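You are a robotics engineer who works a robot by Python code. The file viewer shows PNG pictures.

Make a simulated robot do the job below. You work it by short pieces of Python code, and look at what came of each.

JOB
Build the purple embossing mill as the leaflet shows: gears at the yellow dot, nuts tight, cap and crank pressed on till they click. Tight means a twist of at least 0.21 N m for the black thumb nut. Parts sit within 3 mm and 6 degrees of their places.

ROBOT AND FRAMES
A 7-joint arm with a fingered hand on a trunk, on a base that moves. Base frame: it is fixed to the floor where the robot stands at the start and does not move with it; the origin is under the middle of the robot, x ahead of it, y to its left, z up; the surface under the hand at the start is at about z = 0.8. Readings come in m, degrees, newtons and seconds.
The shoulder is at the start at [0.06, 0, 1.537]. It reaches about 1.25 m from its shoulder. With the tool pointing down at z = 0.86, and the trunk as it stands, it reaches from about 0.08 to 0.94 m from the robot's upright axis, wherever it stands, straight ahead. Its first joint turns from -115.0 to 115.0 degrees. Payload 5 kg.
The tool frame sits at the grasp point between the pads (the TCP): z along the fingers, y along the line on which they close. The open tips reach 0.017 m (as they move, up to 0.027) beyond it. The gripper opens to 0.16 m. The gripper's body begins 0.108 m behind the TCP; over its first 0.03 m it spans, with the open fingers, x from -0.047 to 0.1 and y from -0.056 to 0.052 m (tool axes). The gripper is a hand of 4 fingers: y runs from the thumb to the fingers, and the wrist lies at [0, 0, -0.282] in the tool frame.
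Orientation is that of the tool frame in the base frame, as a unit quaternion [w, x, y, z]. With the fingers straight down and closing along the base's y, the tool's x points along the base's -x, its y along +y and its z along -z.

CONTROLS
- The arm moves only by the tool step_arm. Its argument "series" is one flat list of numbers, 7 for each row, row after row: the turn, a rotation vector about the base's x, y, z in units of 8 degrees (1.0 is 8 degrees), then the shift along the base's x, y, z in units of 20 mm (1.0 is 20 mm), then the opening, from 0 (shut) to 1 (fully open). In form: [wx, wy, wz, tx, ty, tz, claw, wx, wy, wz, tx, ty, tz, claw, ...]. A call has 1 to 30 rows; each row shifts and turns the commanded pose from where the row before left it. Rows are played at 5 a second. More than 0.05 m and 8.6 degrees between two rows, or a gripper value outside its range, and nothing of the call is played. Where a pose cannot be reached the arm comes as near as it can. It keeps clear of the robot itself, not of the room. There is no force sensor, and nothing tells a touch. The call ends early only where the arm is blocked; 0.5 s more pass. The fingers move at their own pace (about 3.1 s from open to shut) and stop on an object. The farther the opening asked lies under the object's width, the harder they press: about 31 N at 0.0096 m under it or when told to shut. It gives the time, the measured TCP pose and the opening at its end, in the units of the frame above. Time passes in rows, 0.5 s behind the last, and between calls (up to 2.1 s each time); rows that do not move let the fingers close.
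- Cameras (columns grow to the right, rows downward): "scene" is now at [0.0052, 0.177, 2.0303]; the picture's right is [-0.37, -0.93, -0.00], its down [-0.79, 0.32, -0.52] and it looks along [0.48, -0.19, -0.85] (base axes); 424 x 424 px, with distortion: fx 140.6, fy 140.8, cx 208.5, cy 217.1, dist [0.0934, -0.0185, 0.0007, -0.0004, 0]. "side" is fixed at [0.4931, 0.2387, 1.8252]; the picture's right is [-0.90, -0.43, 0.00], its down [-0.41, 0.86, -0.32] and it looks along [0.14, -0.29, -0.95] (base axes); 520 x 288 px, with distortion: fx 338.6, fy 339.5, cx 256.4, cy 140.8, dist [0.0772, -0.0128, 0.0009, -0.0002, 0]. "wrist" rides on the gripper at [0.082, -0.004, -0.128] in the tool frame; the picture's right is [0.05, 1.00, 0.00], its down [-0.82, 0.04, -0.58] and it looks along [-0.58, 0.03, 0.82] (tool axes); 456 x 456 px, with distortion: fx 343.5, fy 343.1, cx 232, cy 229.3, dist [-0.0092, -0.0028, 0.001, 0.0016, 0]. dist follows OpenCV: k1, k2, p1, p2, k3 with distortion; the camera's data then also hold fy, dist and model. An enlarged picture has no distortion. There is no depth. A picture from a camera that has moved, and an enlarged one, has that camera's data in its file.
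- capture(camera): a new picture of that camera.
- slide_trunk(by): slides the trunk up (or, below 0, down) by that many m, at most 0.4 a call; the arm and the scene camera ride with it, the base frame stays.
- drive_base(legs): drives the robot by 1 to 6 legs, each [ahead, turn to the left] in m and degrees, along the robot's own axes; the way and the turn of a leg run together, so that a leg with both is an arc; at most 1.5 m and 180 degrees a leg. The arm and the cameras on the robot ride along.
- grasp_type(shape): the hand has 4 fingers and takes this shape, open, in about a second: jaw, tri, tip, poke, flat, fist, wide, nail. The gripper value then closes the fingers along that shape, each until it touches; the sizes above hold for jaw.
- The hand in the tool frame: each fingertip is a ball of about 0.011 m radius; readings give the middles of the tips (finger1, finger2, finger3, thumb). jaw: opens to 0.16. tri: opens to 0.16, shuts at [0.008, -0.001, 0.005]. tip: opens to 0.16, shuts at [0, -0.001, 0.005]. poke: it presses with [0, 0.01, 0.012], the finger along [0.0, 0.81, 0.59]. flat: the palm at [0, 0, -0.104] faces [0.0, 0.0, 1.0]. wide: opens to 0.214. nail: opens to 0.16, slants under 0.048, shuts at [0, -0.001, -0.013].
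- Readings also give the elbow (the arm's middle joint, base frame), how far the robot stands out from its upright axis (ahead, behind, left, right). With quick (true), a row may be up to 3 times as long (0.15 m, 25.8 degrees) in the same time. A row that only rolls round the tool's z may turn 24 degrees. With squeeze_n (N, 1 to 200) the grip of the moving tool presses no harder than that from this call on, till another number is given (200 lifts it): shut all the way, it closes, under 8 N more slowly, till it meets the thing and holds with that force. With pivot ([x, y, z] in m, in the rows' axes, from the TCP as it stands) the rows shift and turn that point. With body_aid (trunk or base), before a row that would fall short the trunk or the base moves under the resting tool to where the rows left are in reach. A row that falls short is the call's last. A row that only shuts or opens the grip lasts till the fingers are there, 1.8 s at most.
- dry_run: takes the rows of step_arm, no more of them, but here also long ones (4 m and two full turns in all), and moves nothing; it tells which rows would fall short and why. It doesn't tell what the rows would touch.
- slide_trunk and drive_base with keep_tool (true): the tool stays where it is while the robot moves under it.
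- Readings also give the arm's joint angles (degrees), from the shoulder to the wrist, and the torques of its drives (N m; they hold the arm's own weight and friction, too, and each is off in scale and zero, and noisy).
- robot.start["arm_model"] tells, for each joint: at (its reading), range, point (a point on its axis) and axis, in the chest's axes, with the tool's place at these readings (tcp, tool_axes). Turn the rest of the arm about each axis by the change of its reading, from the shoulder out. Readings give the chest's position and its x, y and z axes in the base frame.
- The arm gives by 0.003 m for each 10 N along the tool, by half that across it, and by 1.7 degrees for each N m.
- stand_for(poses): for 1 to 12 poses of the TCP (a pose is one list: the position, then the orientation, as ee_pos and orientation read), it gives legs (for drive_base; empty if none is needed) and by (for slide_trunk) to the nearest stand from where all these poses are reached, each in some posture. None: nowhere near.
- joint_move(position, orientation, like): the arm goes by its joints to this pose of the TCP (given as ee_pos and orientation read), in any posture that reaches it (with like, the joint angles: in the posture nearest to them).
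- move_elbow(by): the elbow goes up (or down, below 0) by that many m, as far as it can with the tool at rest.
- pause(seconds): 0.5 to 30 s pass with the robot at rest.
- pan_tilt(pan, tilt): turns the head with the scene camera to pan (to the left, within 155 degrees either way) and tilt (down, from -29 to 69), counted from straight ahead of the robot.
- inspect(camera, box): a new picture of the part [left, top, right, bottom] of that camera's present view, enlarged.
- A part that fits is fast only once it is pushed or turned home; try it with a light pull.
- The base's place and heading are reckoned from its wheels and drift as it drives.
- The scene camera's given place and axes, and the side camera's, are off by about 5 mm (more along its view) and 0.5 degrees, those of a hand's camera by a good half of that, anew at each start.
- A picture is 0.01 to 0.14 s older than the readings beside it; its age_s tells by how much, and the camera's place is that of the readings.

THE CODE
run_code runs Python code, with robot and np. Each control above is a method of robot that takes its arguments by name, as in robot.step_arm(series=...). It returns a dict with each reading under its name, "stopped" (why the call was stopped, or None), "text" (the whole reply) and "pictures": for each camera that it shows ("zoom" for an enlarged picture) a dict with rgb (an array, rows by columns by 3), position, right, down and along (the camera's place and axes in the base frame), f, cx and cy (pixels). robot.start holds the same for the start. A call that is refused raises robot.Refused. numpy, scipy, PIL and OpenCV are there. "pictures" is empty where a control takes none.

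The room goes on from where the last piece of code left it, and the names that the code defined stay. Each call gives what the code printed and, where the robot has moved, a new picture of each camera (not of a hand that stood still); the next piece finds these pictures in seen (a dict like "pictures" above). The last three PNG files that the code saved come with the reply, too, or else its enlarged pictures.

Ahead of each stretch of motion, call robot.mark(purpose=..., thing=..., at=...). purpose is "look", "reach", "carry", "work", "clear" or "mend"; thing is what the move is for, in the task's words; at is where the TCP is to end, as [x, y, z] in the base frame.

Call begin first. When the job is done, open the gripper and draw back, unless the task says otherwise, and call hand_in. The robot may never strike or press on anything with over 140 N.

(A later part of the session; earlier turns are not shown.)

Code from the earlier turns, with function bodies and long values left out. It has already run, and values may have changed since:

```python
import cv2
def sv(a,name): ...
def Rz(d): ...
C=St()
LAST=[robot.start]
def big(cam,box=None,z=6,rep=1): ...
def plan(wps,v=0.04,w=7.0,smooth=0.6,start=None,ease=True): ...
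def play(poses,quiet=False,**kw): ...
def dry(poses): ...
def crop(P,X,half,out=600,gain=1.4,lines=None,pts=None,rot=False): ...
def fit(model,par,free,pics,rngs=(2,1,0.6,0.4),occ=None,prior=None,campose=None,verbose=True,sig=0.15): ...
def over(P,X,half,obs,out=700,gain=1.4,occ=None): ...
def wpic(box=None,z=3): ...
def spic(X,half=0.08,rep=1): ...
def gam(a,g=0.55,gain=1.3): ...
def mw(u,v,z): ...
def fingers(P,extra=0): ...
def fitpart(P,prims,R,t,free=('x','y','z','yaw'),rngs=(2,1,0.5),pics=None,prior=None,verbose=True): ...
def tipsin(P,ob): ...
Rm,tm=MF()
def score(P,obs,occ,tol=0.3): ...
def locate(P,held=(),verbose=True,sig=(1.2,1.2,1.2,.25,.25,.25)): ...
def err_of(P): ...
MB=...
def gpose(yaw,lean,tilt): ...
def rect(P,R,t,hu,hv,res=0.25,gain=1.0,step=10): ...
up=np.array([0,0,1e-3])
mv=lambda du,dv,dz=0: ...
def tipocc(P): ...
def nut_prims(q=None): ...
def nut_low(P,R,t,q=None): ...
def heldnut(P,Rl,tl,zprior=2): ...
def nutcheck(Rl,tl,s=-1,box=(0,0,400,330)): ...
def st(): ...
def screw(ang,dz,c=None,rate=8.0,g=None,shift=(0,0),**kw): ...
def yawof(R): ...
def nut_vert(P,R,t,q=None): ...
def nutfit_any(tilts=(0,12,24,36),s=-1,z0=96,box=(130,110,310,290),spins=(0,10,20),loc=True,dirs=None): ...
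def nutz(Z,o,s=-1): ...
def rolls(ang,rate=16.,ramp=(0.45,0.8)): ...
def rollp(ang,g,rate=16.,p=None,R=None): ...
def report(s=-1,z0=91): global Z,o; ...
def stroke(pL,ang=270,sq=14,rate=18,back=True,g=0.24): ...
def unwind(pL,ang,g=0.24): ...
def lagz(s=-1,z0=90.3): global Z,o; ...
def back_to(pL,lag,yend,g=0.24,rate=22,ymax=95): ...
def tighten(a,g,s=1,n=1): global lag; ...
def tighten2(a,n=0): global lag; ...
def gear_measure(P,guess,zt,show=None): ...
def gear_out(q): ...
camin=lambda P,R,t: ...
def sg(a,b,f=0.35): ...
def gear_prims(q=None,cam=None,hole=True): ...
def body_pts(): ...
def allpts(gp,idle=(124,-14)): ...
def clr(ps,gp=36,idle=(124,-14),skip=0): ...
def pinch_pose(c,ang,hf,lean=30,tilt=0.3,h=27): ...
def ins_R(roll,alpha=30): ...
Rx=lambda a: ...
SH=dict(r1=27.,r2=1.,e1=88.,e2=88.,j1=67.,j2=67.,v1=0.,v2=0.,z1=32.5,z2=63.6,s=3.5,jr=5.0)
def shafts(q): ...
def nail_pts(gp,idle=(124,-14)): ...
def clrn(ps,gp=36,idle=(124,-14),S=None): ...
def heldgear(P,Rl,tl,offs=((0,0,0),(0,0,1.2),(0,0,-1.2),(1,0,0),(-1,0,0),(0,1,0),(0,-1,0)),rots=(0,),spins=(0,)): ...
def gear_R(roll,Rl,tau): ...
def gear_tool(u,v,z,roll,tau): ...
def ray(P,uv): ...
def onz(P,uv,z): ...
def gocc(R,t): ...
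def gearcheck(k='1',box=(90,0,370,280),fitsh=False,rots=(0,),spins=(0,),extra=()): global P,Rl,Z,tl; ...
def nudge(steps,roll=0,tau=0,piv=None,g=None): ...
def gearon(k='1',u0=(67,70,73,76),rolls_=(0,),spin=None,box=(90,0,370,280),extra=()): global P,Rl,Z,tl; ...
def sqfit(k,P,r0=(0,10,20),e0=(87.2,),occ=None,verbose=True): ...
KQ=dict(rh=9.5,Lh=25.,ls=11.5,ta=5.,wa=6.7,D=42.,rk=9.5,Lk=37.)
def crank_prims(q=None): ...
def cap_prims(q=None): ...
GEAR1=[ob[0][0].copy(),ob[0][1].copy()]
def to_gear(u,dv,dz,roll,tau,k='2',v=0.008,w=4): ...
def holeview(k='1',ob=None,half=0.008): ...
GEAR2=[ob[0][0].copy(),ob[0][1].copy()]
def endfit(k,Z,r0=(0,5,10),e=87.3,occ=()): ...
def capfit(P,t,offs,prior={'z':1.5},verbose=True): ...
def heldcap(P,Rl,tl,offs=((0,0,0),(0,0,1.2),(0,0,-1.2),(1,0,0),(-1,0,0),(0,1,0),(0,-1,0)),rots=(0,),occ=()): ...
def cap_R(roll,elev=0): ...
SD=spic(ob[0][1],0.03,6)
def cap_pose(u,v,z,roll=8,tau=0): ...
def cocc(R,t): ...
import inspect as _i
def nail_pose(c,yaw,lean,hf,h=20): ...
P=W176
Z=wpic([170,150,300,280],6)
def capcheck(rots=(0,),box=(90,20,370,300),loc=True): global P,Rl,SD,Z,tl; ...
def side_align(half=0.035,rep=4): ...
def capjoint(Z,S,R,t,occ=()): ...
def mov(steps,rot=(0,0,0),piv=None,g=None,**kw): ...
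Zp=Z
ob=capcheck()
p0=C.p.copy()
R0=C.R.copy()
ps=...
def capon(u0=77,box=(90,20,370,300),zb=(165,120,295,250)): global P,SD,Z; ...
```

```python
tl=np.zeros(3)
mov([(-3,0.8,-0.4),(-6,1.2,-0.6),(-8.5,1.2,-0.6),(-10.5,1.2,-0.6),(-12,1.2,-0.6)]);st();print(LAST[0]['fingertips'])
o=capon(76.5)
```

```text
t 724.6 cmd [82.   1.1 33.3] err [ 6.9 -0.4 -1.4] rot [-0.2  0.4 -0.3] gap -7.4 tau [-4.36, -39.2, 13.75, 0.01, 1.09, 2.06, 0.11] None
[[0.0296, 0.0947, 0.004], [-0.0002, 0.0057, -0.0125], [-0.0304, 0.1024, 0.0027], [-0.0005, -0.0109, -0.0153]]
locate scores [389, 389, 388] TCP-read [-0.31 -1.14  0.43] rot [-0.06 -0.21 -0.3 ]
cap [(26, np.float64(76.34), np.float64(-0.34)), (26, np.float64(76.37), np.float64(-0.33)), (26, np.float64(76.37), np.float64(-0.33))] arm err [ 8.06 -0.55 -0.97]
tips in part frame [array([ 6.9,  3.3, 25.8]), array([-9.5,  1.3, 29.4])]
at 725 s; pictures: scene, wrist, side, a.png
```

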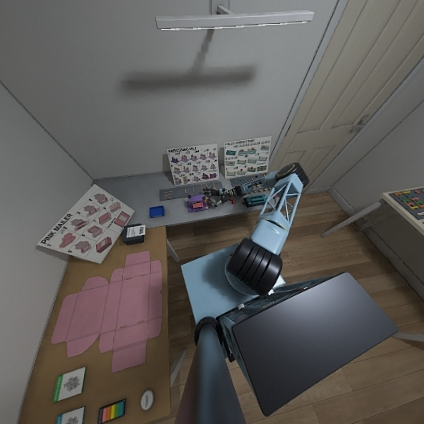

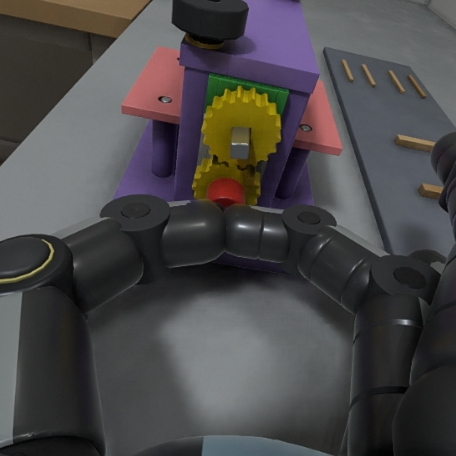

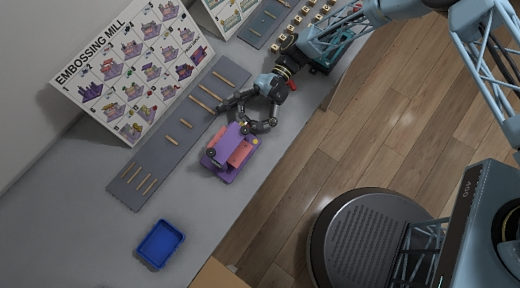

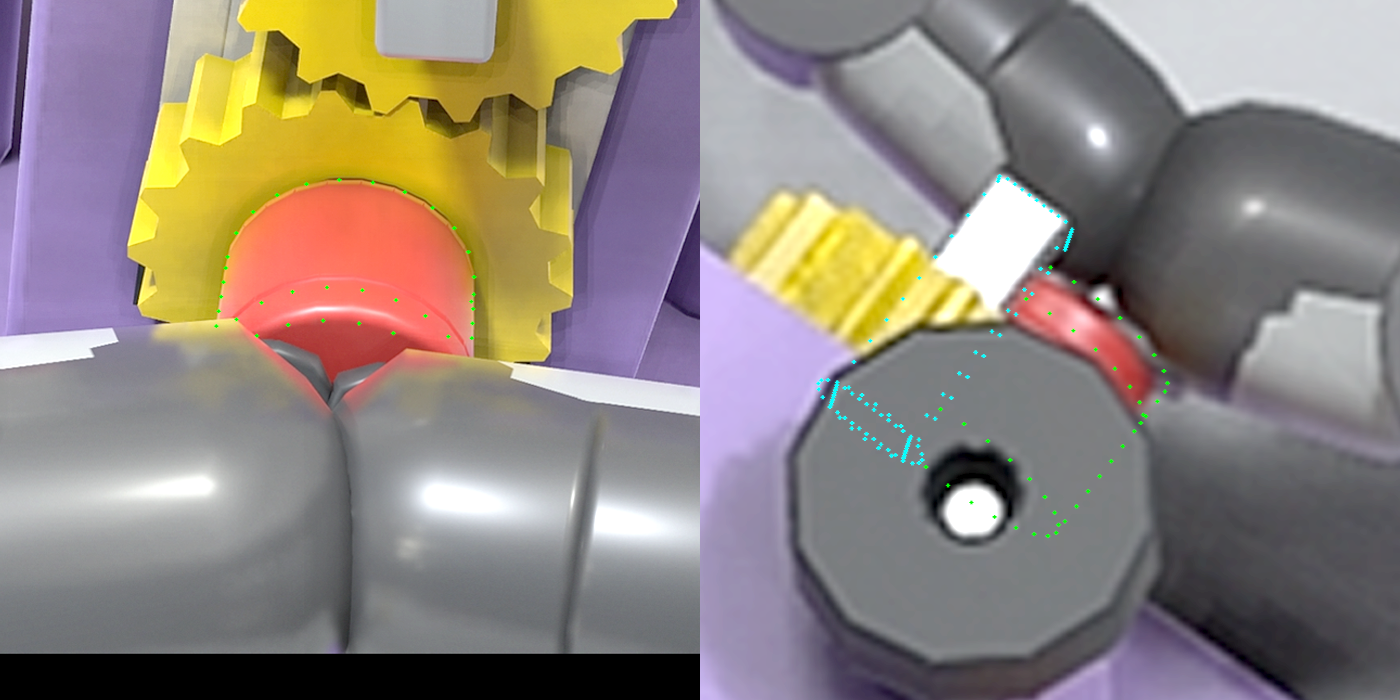

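```python
SD_ref=SD
mov([(-1.0,0,-1.2),(-2.4,0,-2.0),(-3.6,0,-2.2)]);st();print(LAST[0]['fingertips'])
o=capon(76.0)
def millshift(A,B):
    c=mw(50,-22,105);a=crop(A,c,0.016,200,1.2).astype(np.float32).mean(2);b=crop(B,c,0.016,200,1.2).astype(np.float32).mean(2)
    s,_=cv2.phaseCorrelate(a,b,cv2.createHanningWindow((200,200),cv2.CV_32F));print('mill shift mm',np.round(np.array(s)*0.16,2))
millshift(SD_ref,SD)
```

```text
t 725.4 cmd [78.4  1.1 31.1] err [ 9.7 -0.3 -0.9] rot [-0.1  0.3 -0.4] gap -7.4 tau [-7.7, -36.22, 14.41, 1.74, 1.23, 0.96, 0.17] None
[[0.0296, 0.0947, 0.004], [-0.0002, 0.0057, -0.0125], [-0.0304, 0.1024, 0.0027], [-0.0005, -0.0109, -0.0153]]
locate scores [387, 385, 345] TCP-read [-0.27 -1.07  0.75] rot [-0.13 -0.19 -0.29]
cap [(32, np.float64(75.96), np.float64(-0.18)), (32, np.float64(75.95), np.float64(-0.18)), (32, np.float64(75.83), np.float64(-0.17))] arm err [10.84 -0.34 -0.15]
tips in part frame [array([ 6.9,  1.9, 25.3]), array([-9.4, -0.1, 28.9])]
mill shift mm [ 0. -0.]
at 725 s; pictures: scene, wrist, side, a.png
```

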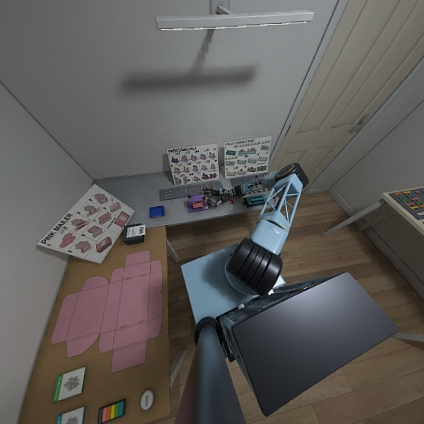

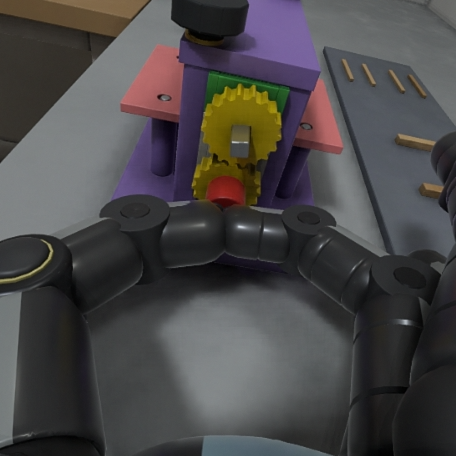

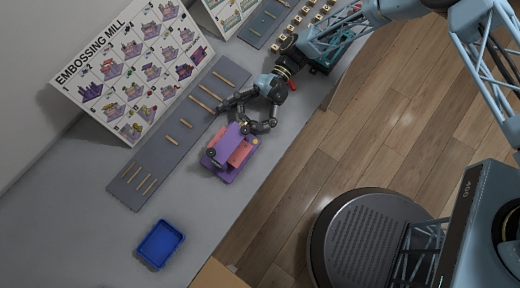

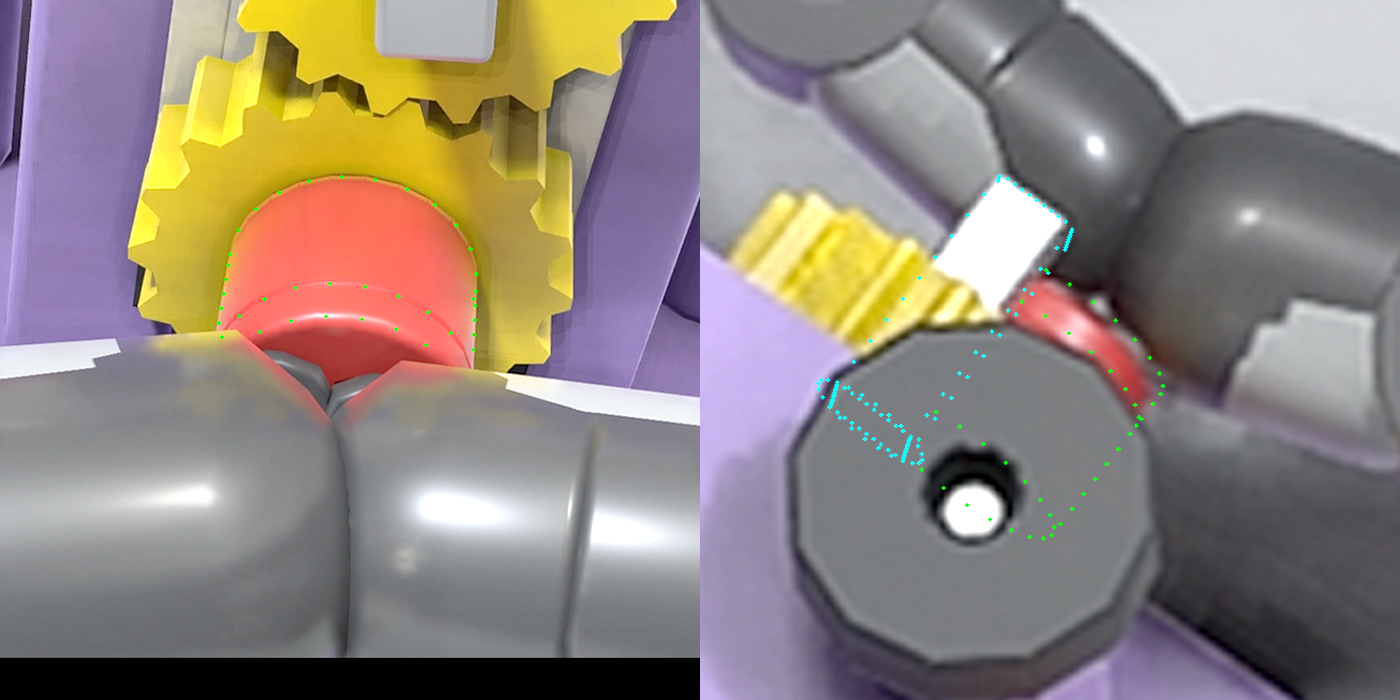

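```python
mov([(-1.6,0,-0.1),(-3.2,0,-0.2),(-4.6,0,-0.3)]);st();print(LAST[0]['fingertips'])
o=capon(76.0);millshift(SD_ref,SD)
```

```text
t 726.2 cmd [73.8  1.1 30.8] err [13.3 -0.5 -1.1] rot [-0.   0.3 -0.5] gap -6.2 tau [-11.97, -32.33, 14.97, 4.85, 0.79, 1.1, 0.05] None
[[0.0296, 0.0947, 0.004], [0.0002, 0.0061, -0.0146], [-0.0304, 0.1024, 0.0027], [0.0001, -0.0117, -0.0163]]
locate scores [386, 386, 385] TCP-read [ 0.02 -1.39  0.92] rot [-0.06 -0.23 -0.29]
cap [(33, np.float64(75.95), np.float64(-0.14)), (33, np.float64(75.84), np.float64(-0.15)), (33, np.float64(75.94), np.float64(-0.14))] arm err [14.64 -0.3  -0.17]
tips in part frame [array([ 7.2,  2.4, 26.5]), array([-10.3,   0.2,  29. ])]
mill shift mm [0.01 0.  ]
at 726 s; pictures: scene, wrist, side, a.png
```

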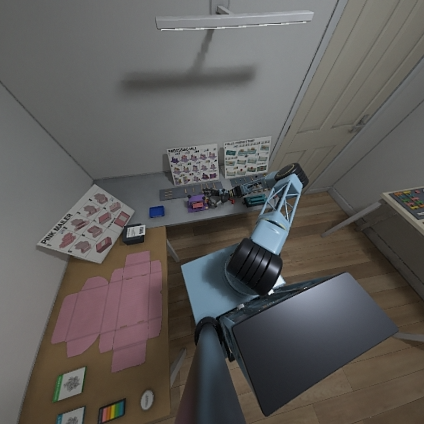

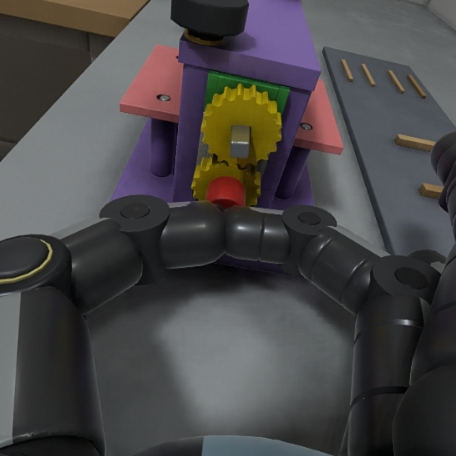

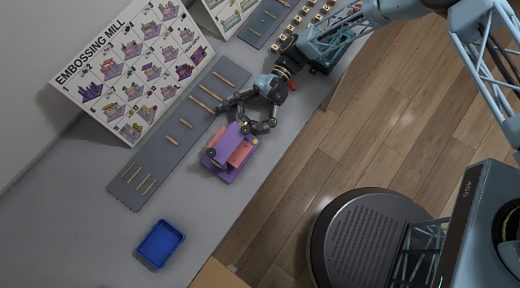

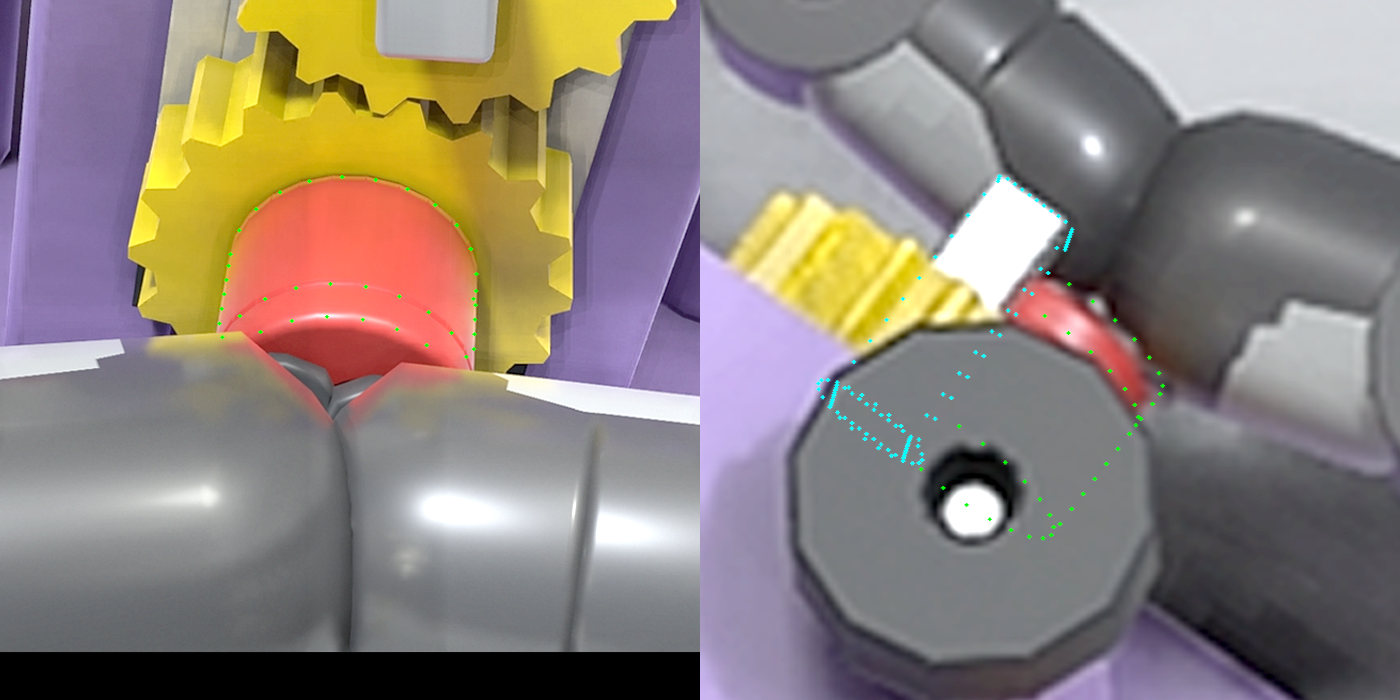

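```python
robot.mark(purpose='work',thing='red cap (light pull to check the click)',at=[float(x) for x in mw(76,-0.1,32.6)])
R0=C.R.copy()
ps=[(mw(80,1.0,31.2),R0,0),(mw(87,0.6,32),R0,0),(mw(91,0.2,32.5),R0,0.1),(mw(92,0,32.6),R0,0.18),(mw(91.5,-0.1,32.6),R0,0.18),(mw(90,-0.1,32.6),R0,0.18),(mw(86,-0.1,32.6),R0,0.18),(mw(80,-0.1,32.6),R0,0.18),(mw(75,-0.1,32.6),R0,0.18),(mw(73,-0.1,32.6),R0,0.18),(mw(72.8,-0.1,32.6),R0,0.0)]
play(ps,quiet=True,squeeze_n=6);st();print(LAST[0]['fingertips'])
o=capon(76.0,zb=(172,155,282,265))
```

```text
t 729.8 cmd [72.8 -0.1 32.6] err [ 3.3  0.1 -1.6] rot [-0.3  0.4 -0.2] gap 13.4 tau [1.17, -41.81, 10.91, -3.23, 1.06, 1.75, 0.08] None
[[0.0303, 0.1137, -0.0053], [0.0, 0.0158, -0.0118], [-0.0304, 0.1138, -0.006], [0.0003, -0.0216, -0.0148]]
locate scores [376, 376, 376] TCP-read [-0.35 -1.05 -0.35] rot [-0.16 -0.27 -0.16]
cap [(33, np.float64(75.79), np.float64(-0.56)), (33, np.float64(75.79), np.float64(-0.56)), (33, np.float64(75.79), np.float64(-0.56))] arm err [ 4.35 -0.06 -1.95]
tips in part frame [array([16.3,  3.1, 12.1]), array([-20.7,  -1.1,  16.9])]
at 730 s; pictures: scene, wrist, side, a.png
```

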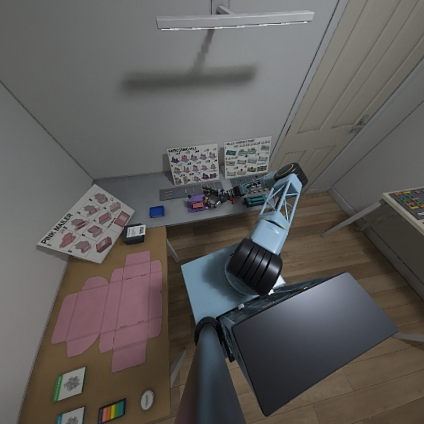

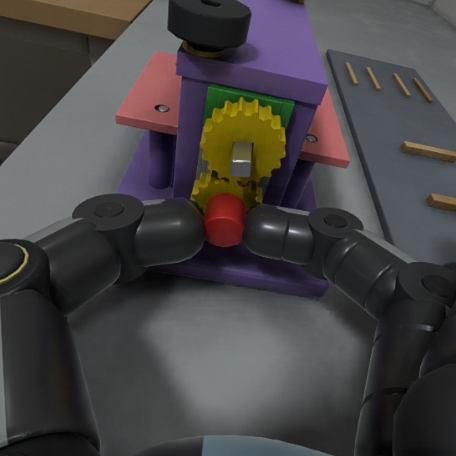

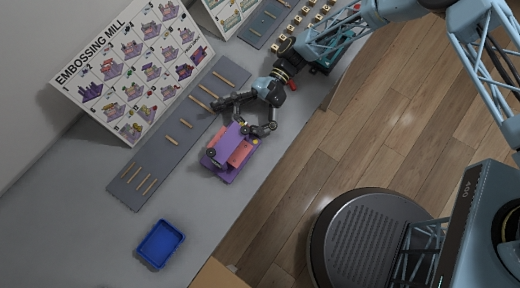

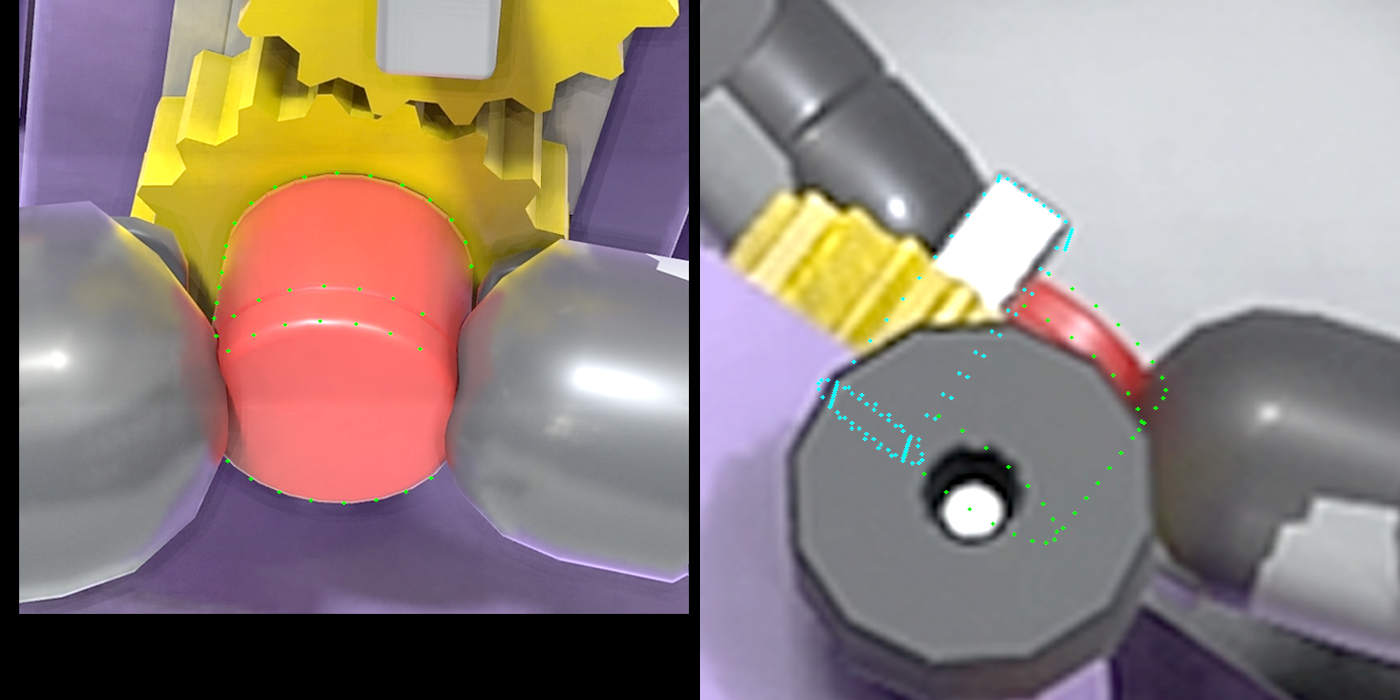

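```python
mov([(1.5,0,0),(3.0,0,0)]);st();print(LAST[0]['fingertips'])
o=capon(76.5,zb=(172,155,282,265))
```

```text
t 730.6 cmd [75.8 -0.1 32.6] err [ 0.9  0.  -1.4] rot [-0.2  0.4 -0. ] gap 12.3 tau [2.18, -42.69, 10.04, -3.04, 0.75, 1.82, 0.13] None
[[0.0296, 0.0954, 0.004], [0.0, 0.0158, -0.0118], [-0.0303, 0.0975, 0.003], [-0.0003, -0.0205, -0.0142]]
locate scores [376, 376, 376] TCP-read [-0.49 -2.02 -0.56] rot [-0.13 -0.19 -0.23]
cap [(32, np.float64(75.89), np.float64(-0.57)), (32, np.float64(75.89), np.float64(-0.57)), (32, np.float64(75.91), np.float64(-0.58))] arm err [ 2.95 -0.13 -1.95]
tips in part frame [array([16.3,  3.1, 13.6]), array([-19.6,  -1.7,  17.9])]
at 731 s; pictures: scene, wrist, side, a.png
```

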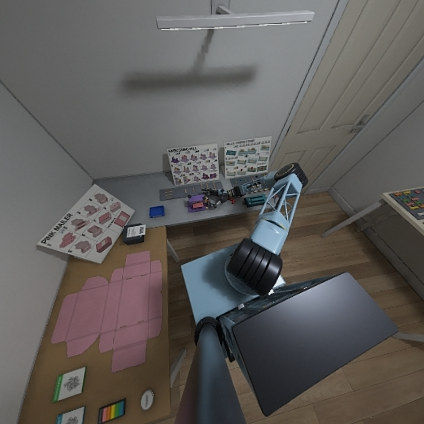

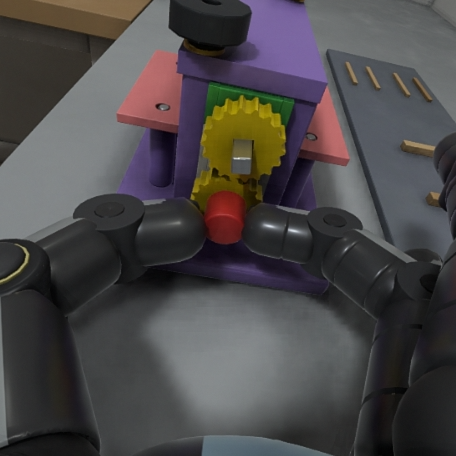

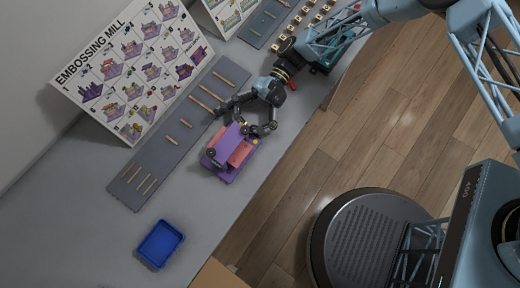

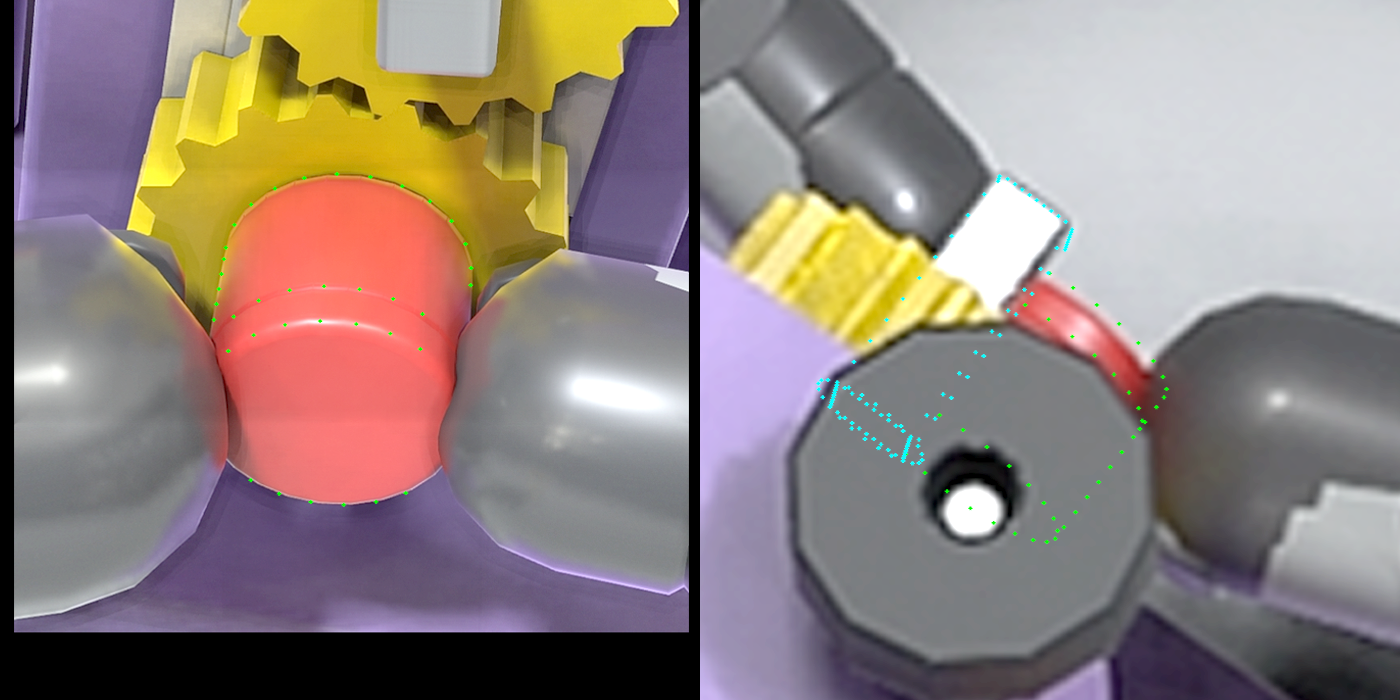

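```python
mov([(1.2,0,0),(2.4,0,0)]);st();print(LAST[0]['fingertips'])
o=capon(76.5,zb=(172,155,282,265))
```

```text
t 731.3 cmd [78.2 -0.1 32.6] err [ 1.6 -0.4 -2.2] rot [-0.3  0.3 -0.1] gap 12.0 tau [2.9, -42.75, 10.54, -3.55, 0.71, 1.8, 0.24] None
[[0.0295, 0.0946, 0.0055], [-0.0003, 0.0161, -0.0106], [-0.0301, 0.0947, 0.0053], [-0.0006, -0.0199, -0.0152]]
locate scores [393, 392, 392] TCP-read [-0.17 -1.18  0.07] rot [-0.09 -0.15 -0.03]
cap [(33, np.float64(76.95), np.float64(-0.73)), (33, np.float64(76.95), np.float64(-0.73)), (33, np.float64(76.95), np.float64(-0.73))] arm err [ 2.78 -0.34 -2.12]
tips in part frame [array([16.5,  2.4, 13.6]), array([-18.9,  -1.9,  20.1])]
at 731 s; pictures: scene, wrist, side, a.png
```

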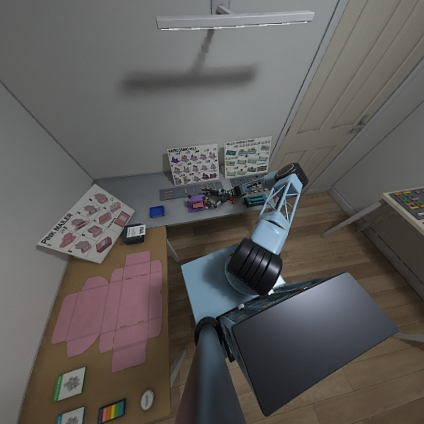

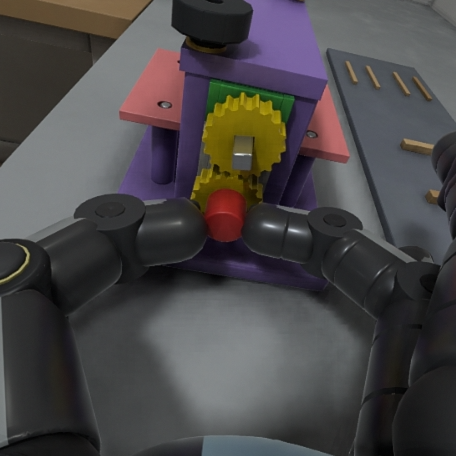

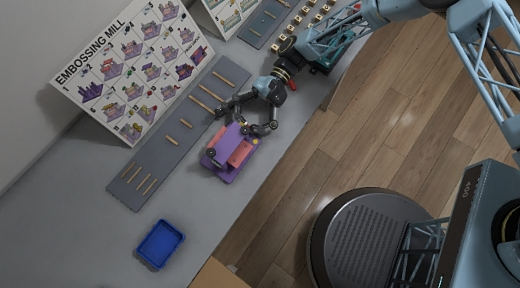

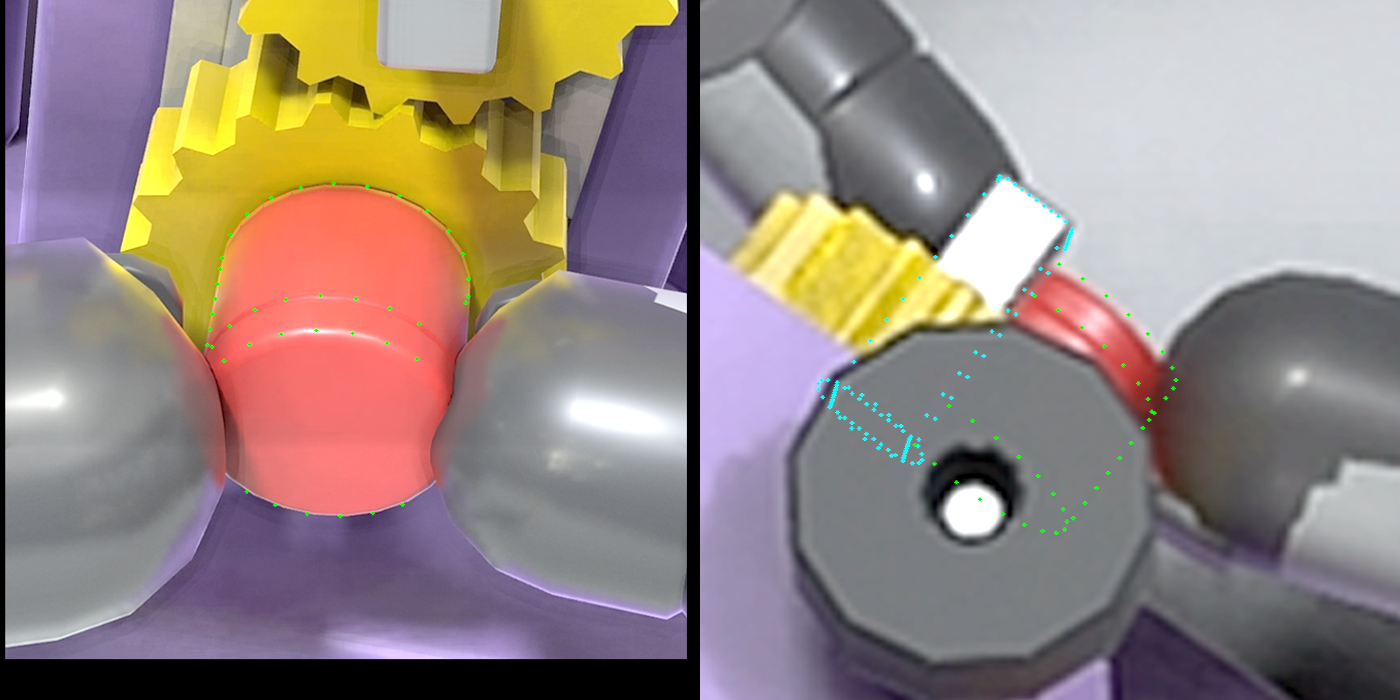

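```python
print([np.round(Rm.T@(g[1]-tm)*1000,2) for g in(GEAR1,GEAR2)])
Zpull=Z;Ppull=P
A=rect(Zp,Rm@np.array([[0,0,1],[1,0,0],[0,1,0.]]),mw(76,0,38),22,22,0.06,1.5,5);B=rect(Z,Rm@np.array([[0,0,1],[1,0,0],[0,1,0.]]),mw(76,0,38),22,22,0.06,1.5,5)
sv(np.hstack([gam(A,0.8),gam(B,0.8)]),'a.png')
```

```text
[array([66.54, -0.06, 32.63]), array([66.58,  0.38, 63.38])]
at 731 s; pictures: a.png
```

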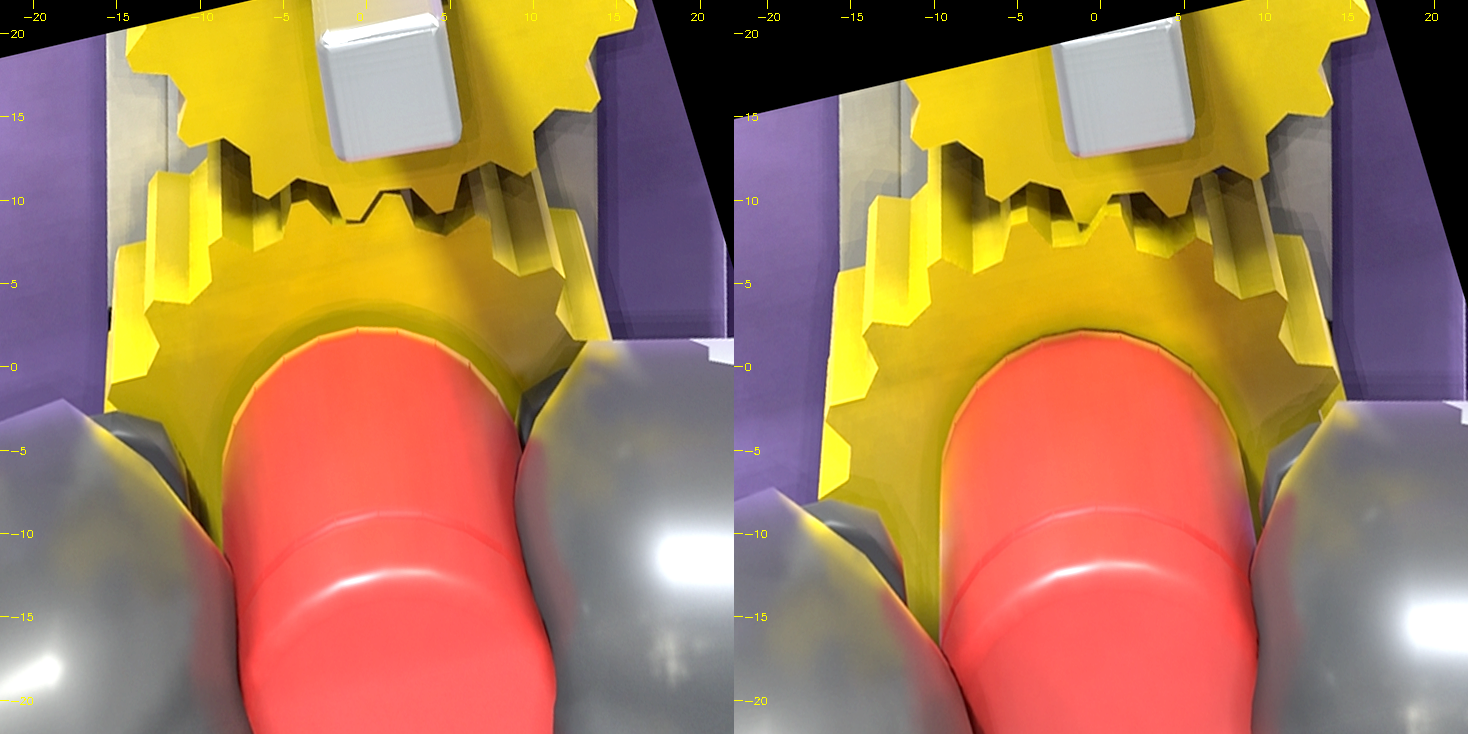

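```python
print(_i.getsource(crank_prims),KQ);print(MB)
def kframe(R,t): return lambda x,y,z=0: t+R@np.array([x,y,z])/1000
KR=Rz(140);Kt=np.array([0.6784,-0.2852,0.8073]);kp=kframe(KR,Kt)
print([np.round(Rm.T@(kp(*q)-tm)*1000,1) for q in((0,0),(24.7,0),(24.7,44.9),(42,44.9),(59.5,44.9))])
L=big('side',[60,20,220,150],6,2);sv(gam(L.rgb,0.8),'a.png')
```

```text
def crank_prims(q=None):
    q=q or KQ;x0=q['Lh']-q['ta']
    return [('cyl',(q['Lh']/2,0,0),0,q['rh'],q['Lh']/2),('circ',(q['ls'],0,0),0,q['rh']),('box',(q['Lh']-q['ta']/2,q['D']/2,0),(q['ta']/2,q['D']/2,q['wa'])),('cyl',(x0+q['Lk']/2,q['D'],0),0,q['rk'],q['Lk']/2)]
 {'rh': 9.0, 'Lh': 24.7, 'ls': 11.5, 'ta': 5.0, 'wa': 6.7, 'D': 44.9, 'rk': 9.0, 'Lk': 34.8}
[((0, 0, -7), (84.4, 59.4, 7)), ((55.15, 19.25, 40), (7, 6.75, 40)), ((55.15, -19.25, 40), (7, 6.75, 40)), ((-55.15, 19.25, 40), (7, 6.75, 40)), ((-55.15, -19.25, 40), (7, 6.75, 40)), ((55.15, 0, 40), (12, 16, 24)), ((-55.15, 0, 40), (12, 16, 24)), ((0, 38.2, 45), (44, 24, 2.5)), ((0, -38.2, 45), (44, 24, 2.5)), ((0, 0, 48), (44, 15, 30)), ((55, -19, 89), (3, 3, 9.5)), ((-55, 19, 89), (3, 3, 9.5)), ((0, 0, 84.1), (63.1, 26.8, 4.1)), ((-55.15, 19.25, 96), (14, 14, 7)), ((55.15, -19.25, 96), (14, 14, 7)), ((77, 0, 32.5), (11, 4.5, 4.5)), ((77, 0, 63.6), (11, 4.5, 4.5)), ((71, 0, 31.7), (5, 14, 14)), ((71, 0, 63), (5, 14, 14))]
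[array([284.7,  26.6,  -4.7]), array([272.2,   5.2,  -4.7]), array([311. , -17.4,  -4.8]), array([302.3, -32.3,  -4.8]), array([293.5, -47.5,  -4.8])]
at 731 s; pictures: a.png
```

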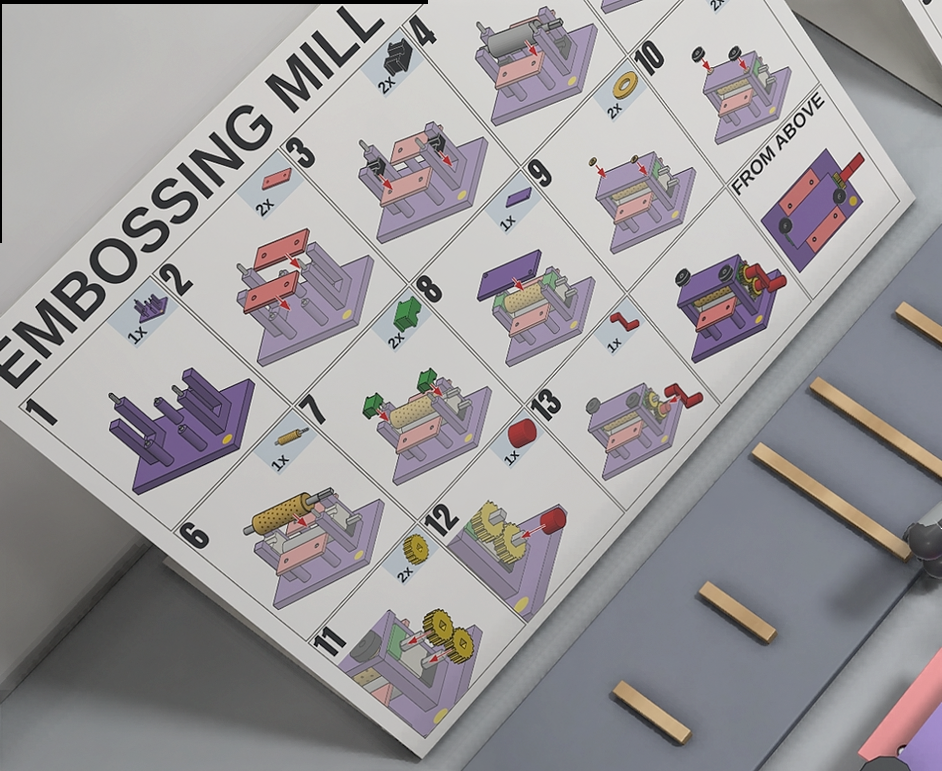

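```python
MB.append(((83.5,-0.3,32),(7.5,8,8)))
def crank_grasp(KR,Kt,x=40,hf=0.0125,tilt=1.5,h=27):
    yaw=np.degrees(np.arctan2(KR[1,0],KR[0,0]))-180;R=gpose(yaw,0,tilt);c=Kt+KR@np.array([x,KQ['D'],0])/1000
    f=np.array([0,h-1,-12.]);mid=R@np.array([0,-0.7,-13])/1000
    return np.r_[c[:2]-mid[:2],0.7983+hf-(R@f)[2]/1000],R
pg,Rg=crank_grasp(KR,Kt);print(np.round(Rm.T@Rg,2),np.round(Rm.T@(pg-tm)*1000,1))
p0,R0=C.p.copy(),C.R.copy()
ps0=[(p0+mv(-1.6,0,0),R0,0.0),(p0+mv(-2.0,0,0),R0,0.19),(p0+mv(-1.0,0,0),R0,0.2)]
ps1=plan([(mw(104,0,38),R0,0.2,0.012),(mw(150,-4,66),gpose(-96,-58,4),0.2),(mw(235,-20,80),gpose(-70,-22,2),0.2),(pg+up*58+mv(-8,2),gpose(-44,-3,1.5),0.2),(pg+up*30,Rg,0.2,0.014)],v=0.03,w=7.5,start=ps0[-1])
ps=ps0+ps1;clrn(ps,30);dry(ps)
S=nail_pts(30);K=np.array([kp(*q) for q in [(0,0),(12,0),(24,0),(22,22),(24,45),(40,45),(54,45)]])
print([round(float((np.linalg.norm((p+(R@S[:,:3].T).T/1000)[:,None]-K[None],axis=2)*1000-S[:,3:4]-9).min())) for p,R,g in ps+[(pg,Rg,0)]])
X=(Rm.T@(pg+(Rg@S[:,:3].T).T/1000-tm).T).T*1000;print(np.round(X[[0,6,13,20,42,56]]),(X[:70,0]+S[:70,3]).max())
```

```text
[[-0.5  -0.86 -0.02]
 [-0.86  0.5   0.01]
 [-0.    0.03 -1.  ]] [302.4 -30.1 -13.9]
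mill [5, 4, 5, 7, 11, 20, 34, 49, 62, 74, 85, 96, 96, 94, 90, 83, 76, 73, 74, 75, 76, 77, 77]
table [20, 20, 20, 21, 24, 32, 40, 50, 59, 66, 72, 77, 82, 85, 86, 82, 77, 71, 63, 53, 41, 35, 35]
23 rows: every row is in reach
[13, 14, 13, 14, 17, 26, 44, 66, 86, 101, 97, 92, 88, 86, 80, 69, 58, 50, 44, 35, 24, 18, 18, -2]
[[327. -44.  -0.]
 [345. -55.  12.]
 [359. -63.  45.]
 [344. -54.  95.]
 [181.   6.   3.]
 [211.  58.   3.]] 377.0404856969726
at 731 s; pictures: scene, wrist, side
```

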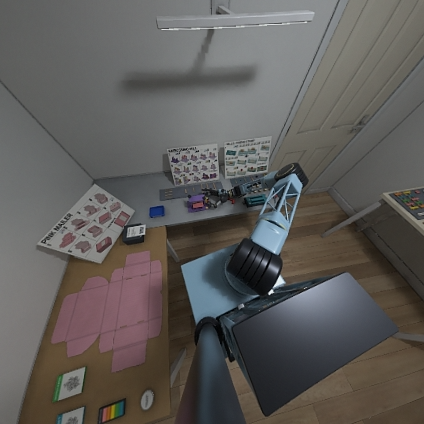

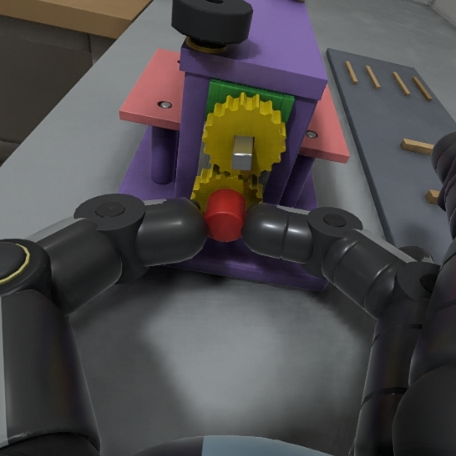

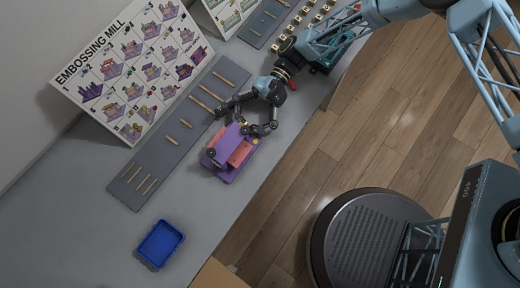

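```python
robot.mark(purpose='clear',thing='red cap',at=[float(x) for x in ps0[-1][0]])
play(ps0,quiet=True)
robot.mark(purpose='reach',thing='red crank',at=[float(x) for x in pg])
play(ps1,quiet=True);st();print(LAST[0]['fingertips'],LAST[0]['joint angles'])
W180=wpic([150,120,390,360],4)
def kfit(P,R,t,offs,free=('x','y','z','yaw'),prior={'z':1.0},verbose=True):
    res=[]
    for d in offs:
        q=fitpart(P,crank_prims(),Rz(d[2])@R,t+np.array([d[0],d[1],0])/1000,free=free,rngs=(2,1,0.6,0.4),prior=prior,verbose=False);res.append((score(P,q,fingers(P,0)),q))
    res.sort(key=lambda a:-a[0]);q=res[0][1]
    if verbose:print([round(a[0]) for a in res[:6]],np.round(q[0][1],4),'yaw',round(float(np.degrees(np.arctan2(q[0][0][1,0],q[0][0][0,0]))),2))
    return q
ob=kfit(W180,KR,Kt,[(a,b,0) for a in(-2.5,0,2.5) for b in(-2.5,0,2.5)]);tipsin(W180,ob)
sv(gam(over(W180,kp(25,25),0.055,ob,1000,1.3),0.8),'a.png')
```

```text
t 737.4 cmd [302.4 -30.1  16.1] err [ 0.9  0.6 -1.7] rot [-0.1  0.2 -0.6] gap 30.7 tau [2.23, -41.42, 1.46, -7.06, 0.11, -0.04, 0.23] None
[[0.03, 0.1225, -0.0138], [0.0002, 0.0255, -0.0128], [-0.0309, 0.1252, -0.0146], [-0.0007, -0.0292, -0.0135]] [35.2, 56.6, 8.5, 104.6, -16.9, 19.8, -63.9]
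[42, 42, 42, 42, 30, 29] [ 0.6792 -0.2853  0.8087] yaw 140.08
tips in part frame [array([37.8, 21.4, 31.4]), array([37.6, 76.1, 30.7])]
at 737 s; pictures: scene, wrist, side, a.png
```

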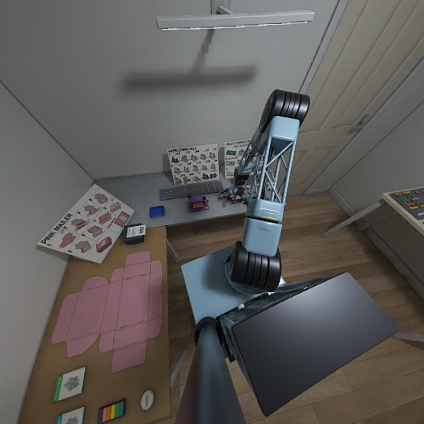

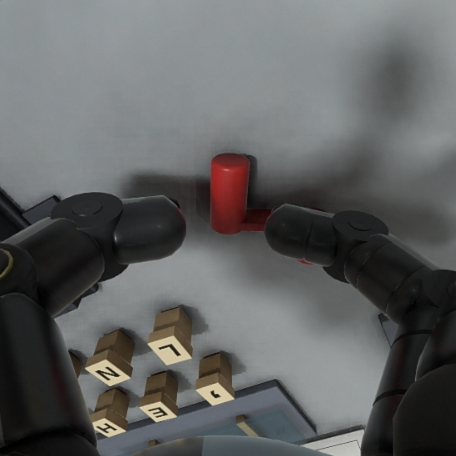

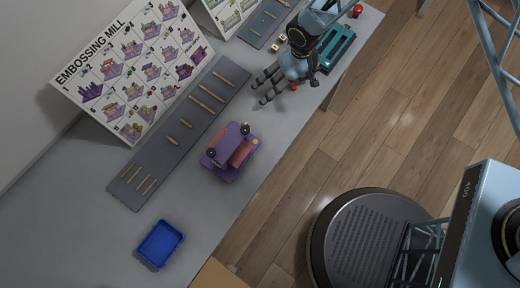

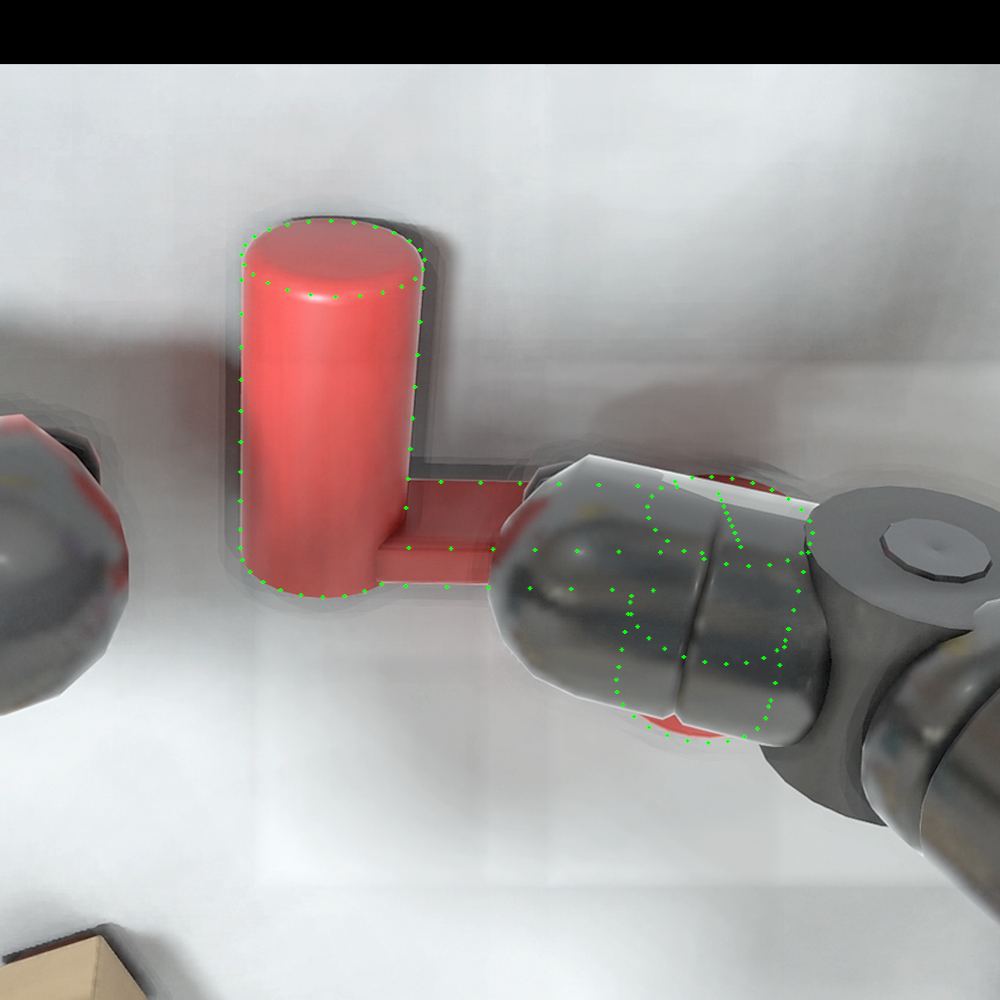

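```python
KR,Kt=ob[0][0].copy(),ob[0][1].copy();kp=kframe(KR,Kt)
d=KR@np.array([3.2,-2.85,0])/1000
p0=C.p.copy()
play([(p0+d*0.6-up*5,C.R,0.19),(p0+d-up*12,C.R,0.18),(p0+d-up*19,C.R,0.17),(p0+d-up*23.5,C.R,0.165),(p0+d-up*25,C.R,0.165)],quiet=True);st();print(LAST[0]['fingertips'])
W181=wpic([150,120,390,360],4)
ob=kfit(W181,KR,Kt,[(a,b,0) for a in(-1.5,0,1.5) for b in(-1.5,0,1.5)]);tipsin(W181,ob)
sv(gam(over(W181,kp(25,25),0.055,ob,1000,1.3,occ=tipocc(W181)),0.8),'a.png')
```

```text
t 738.7 cmd [298.3 -31.4  -8.9] err [ 3.3 -0.5 -1.2] rot [-0.1  0.2 -0.6] gap 24.7 tau [1.26, -41.64, 2.59, -6.72, 0.17, 0.0, 0.1] None
[[0.0294, 0.1241, -0.0137], [0.0, 0.0233, -0.0119], [-0.0291, 0.1238, -0.012], [0.0004, -0.0254, -0.0139]]
[63, 63, 63, 63, 63, 63] [ 0.679  -0.2842  0.8085] yaw 140.63
tips in part frame [array([40.3, 22.4,  5.3]), array([41.9, 71.1,  6.1])]
at 739 s; pictures: scene, wrist, side, a.png
```

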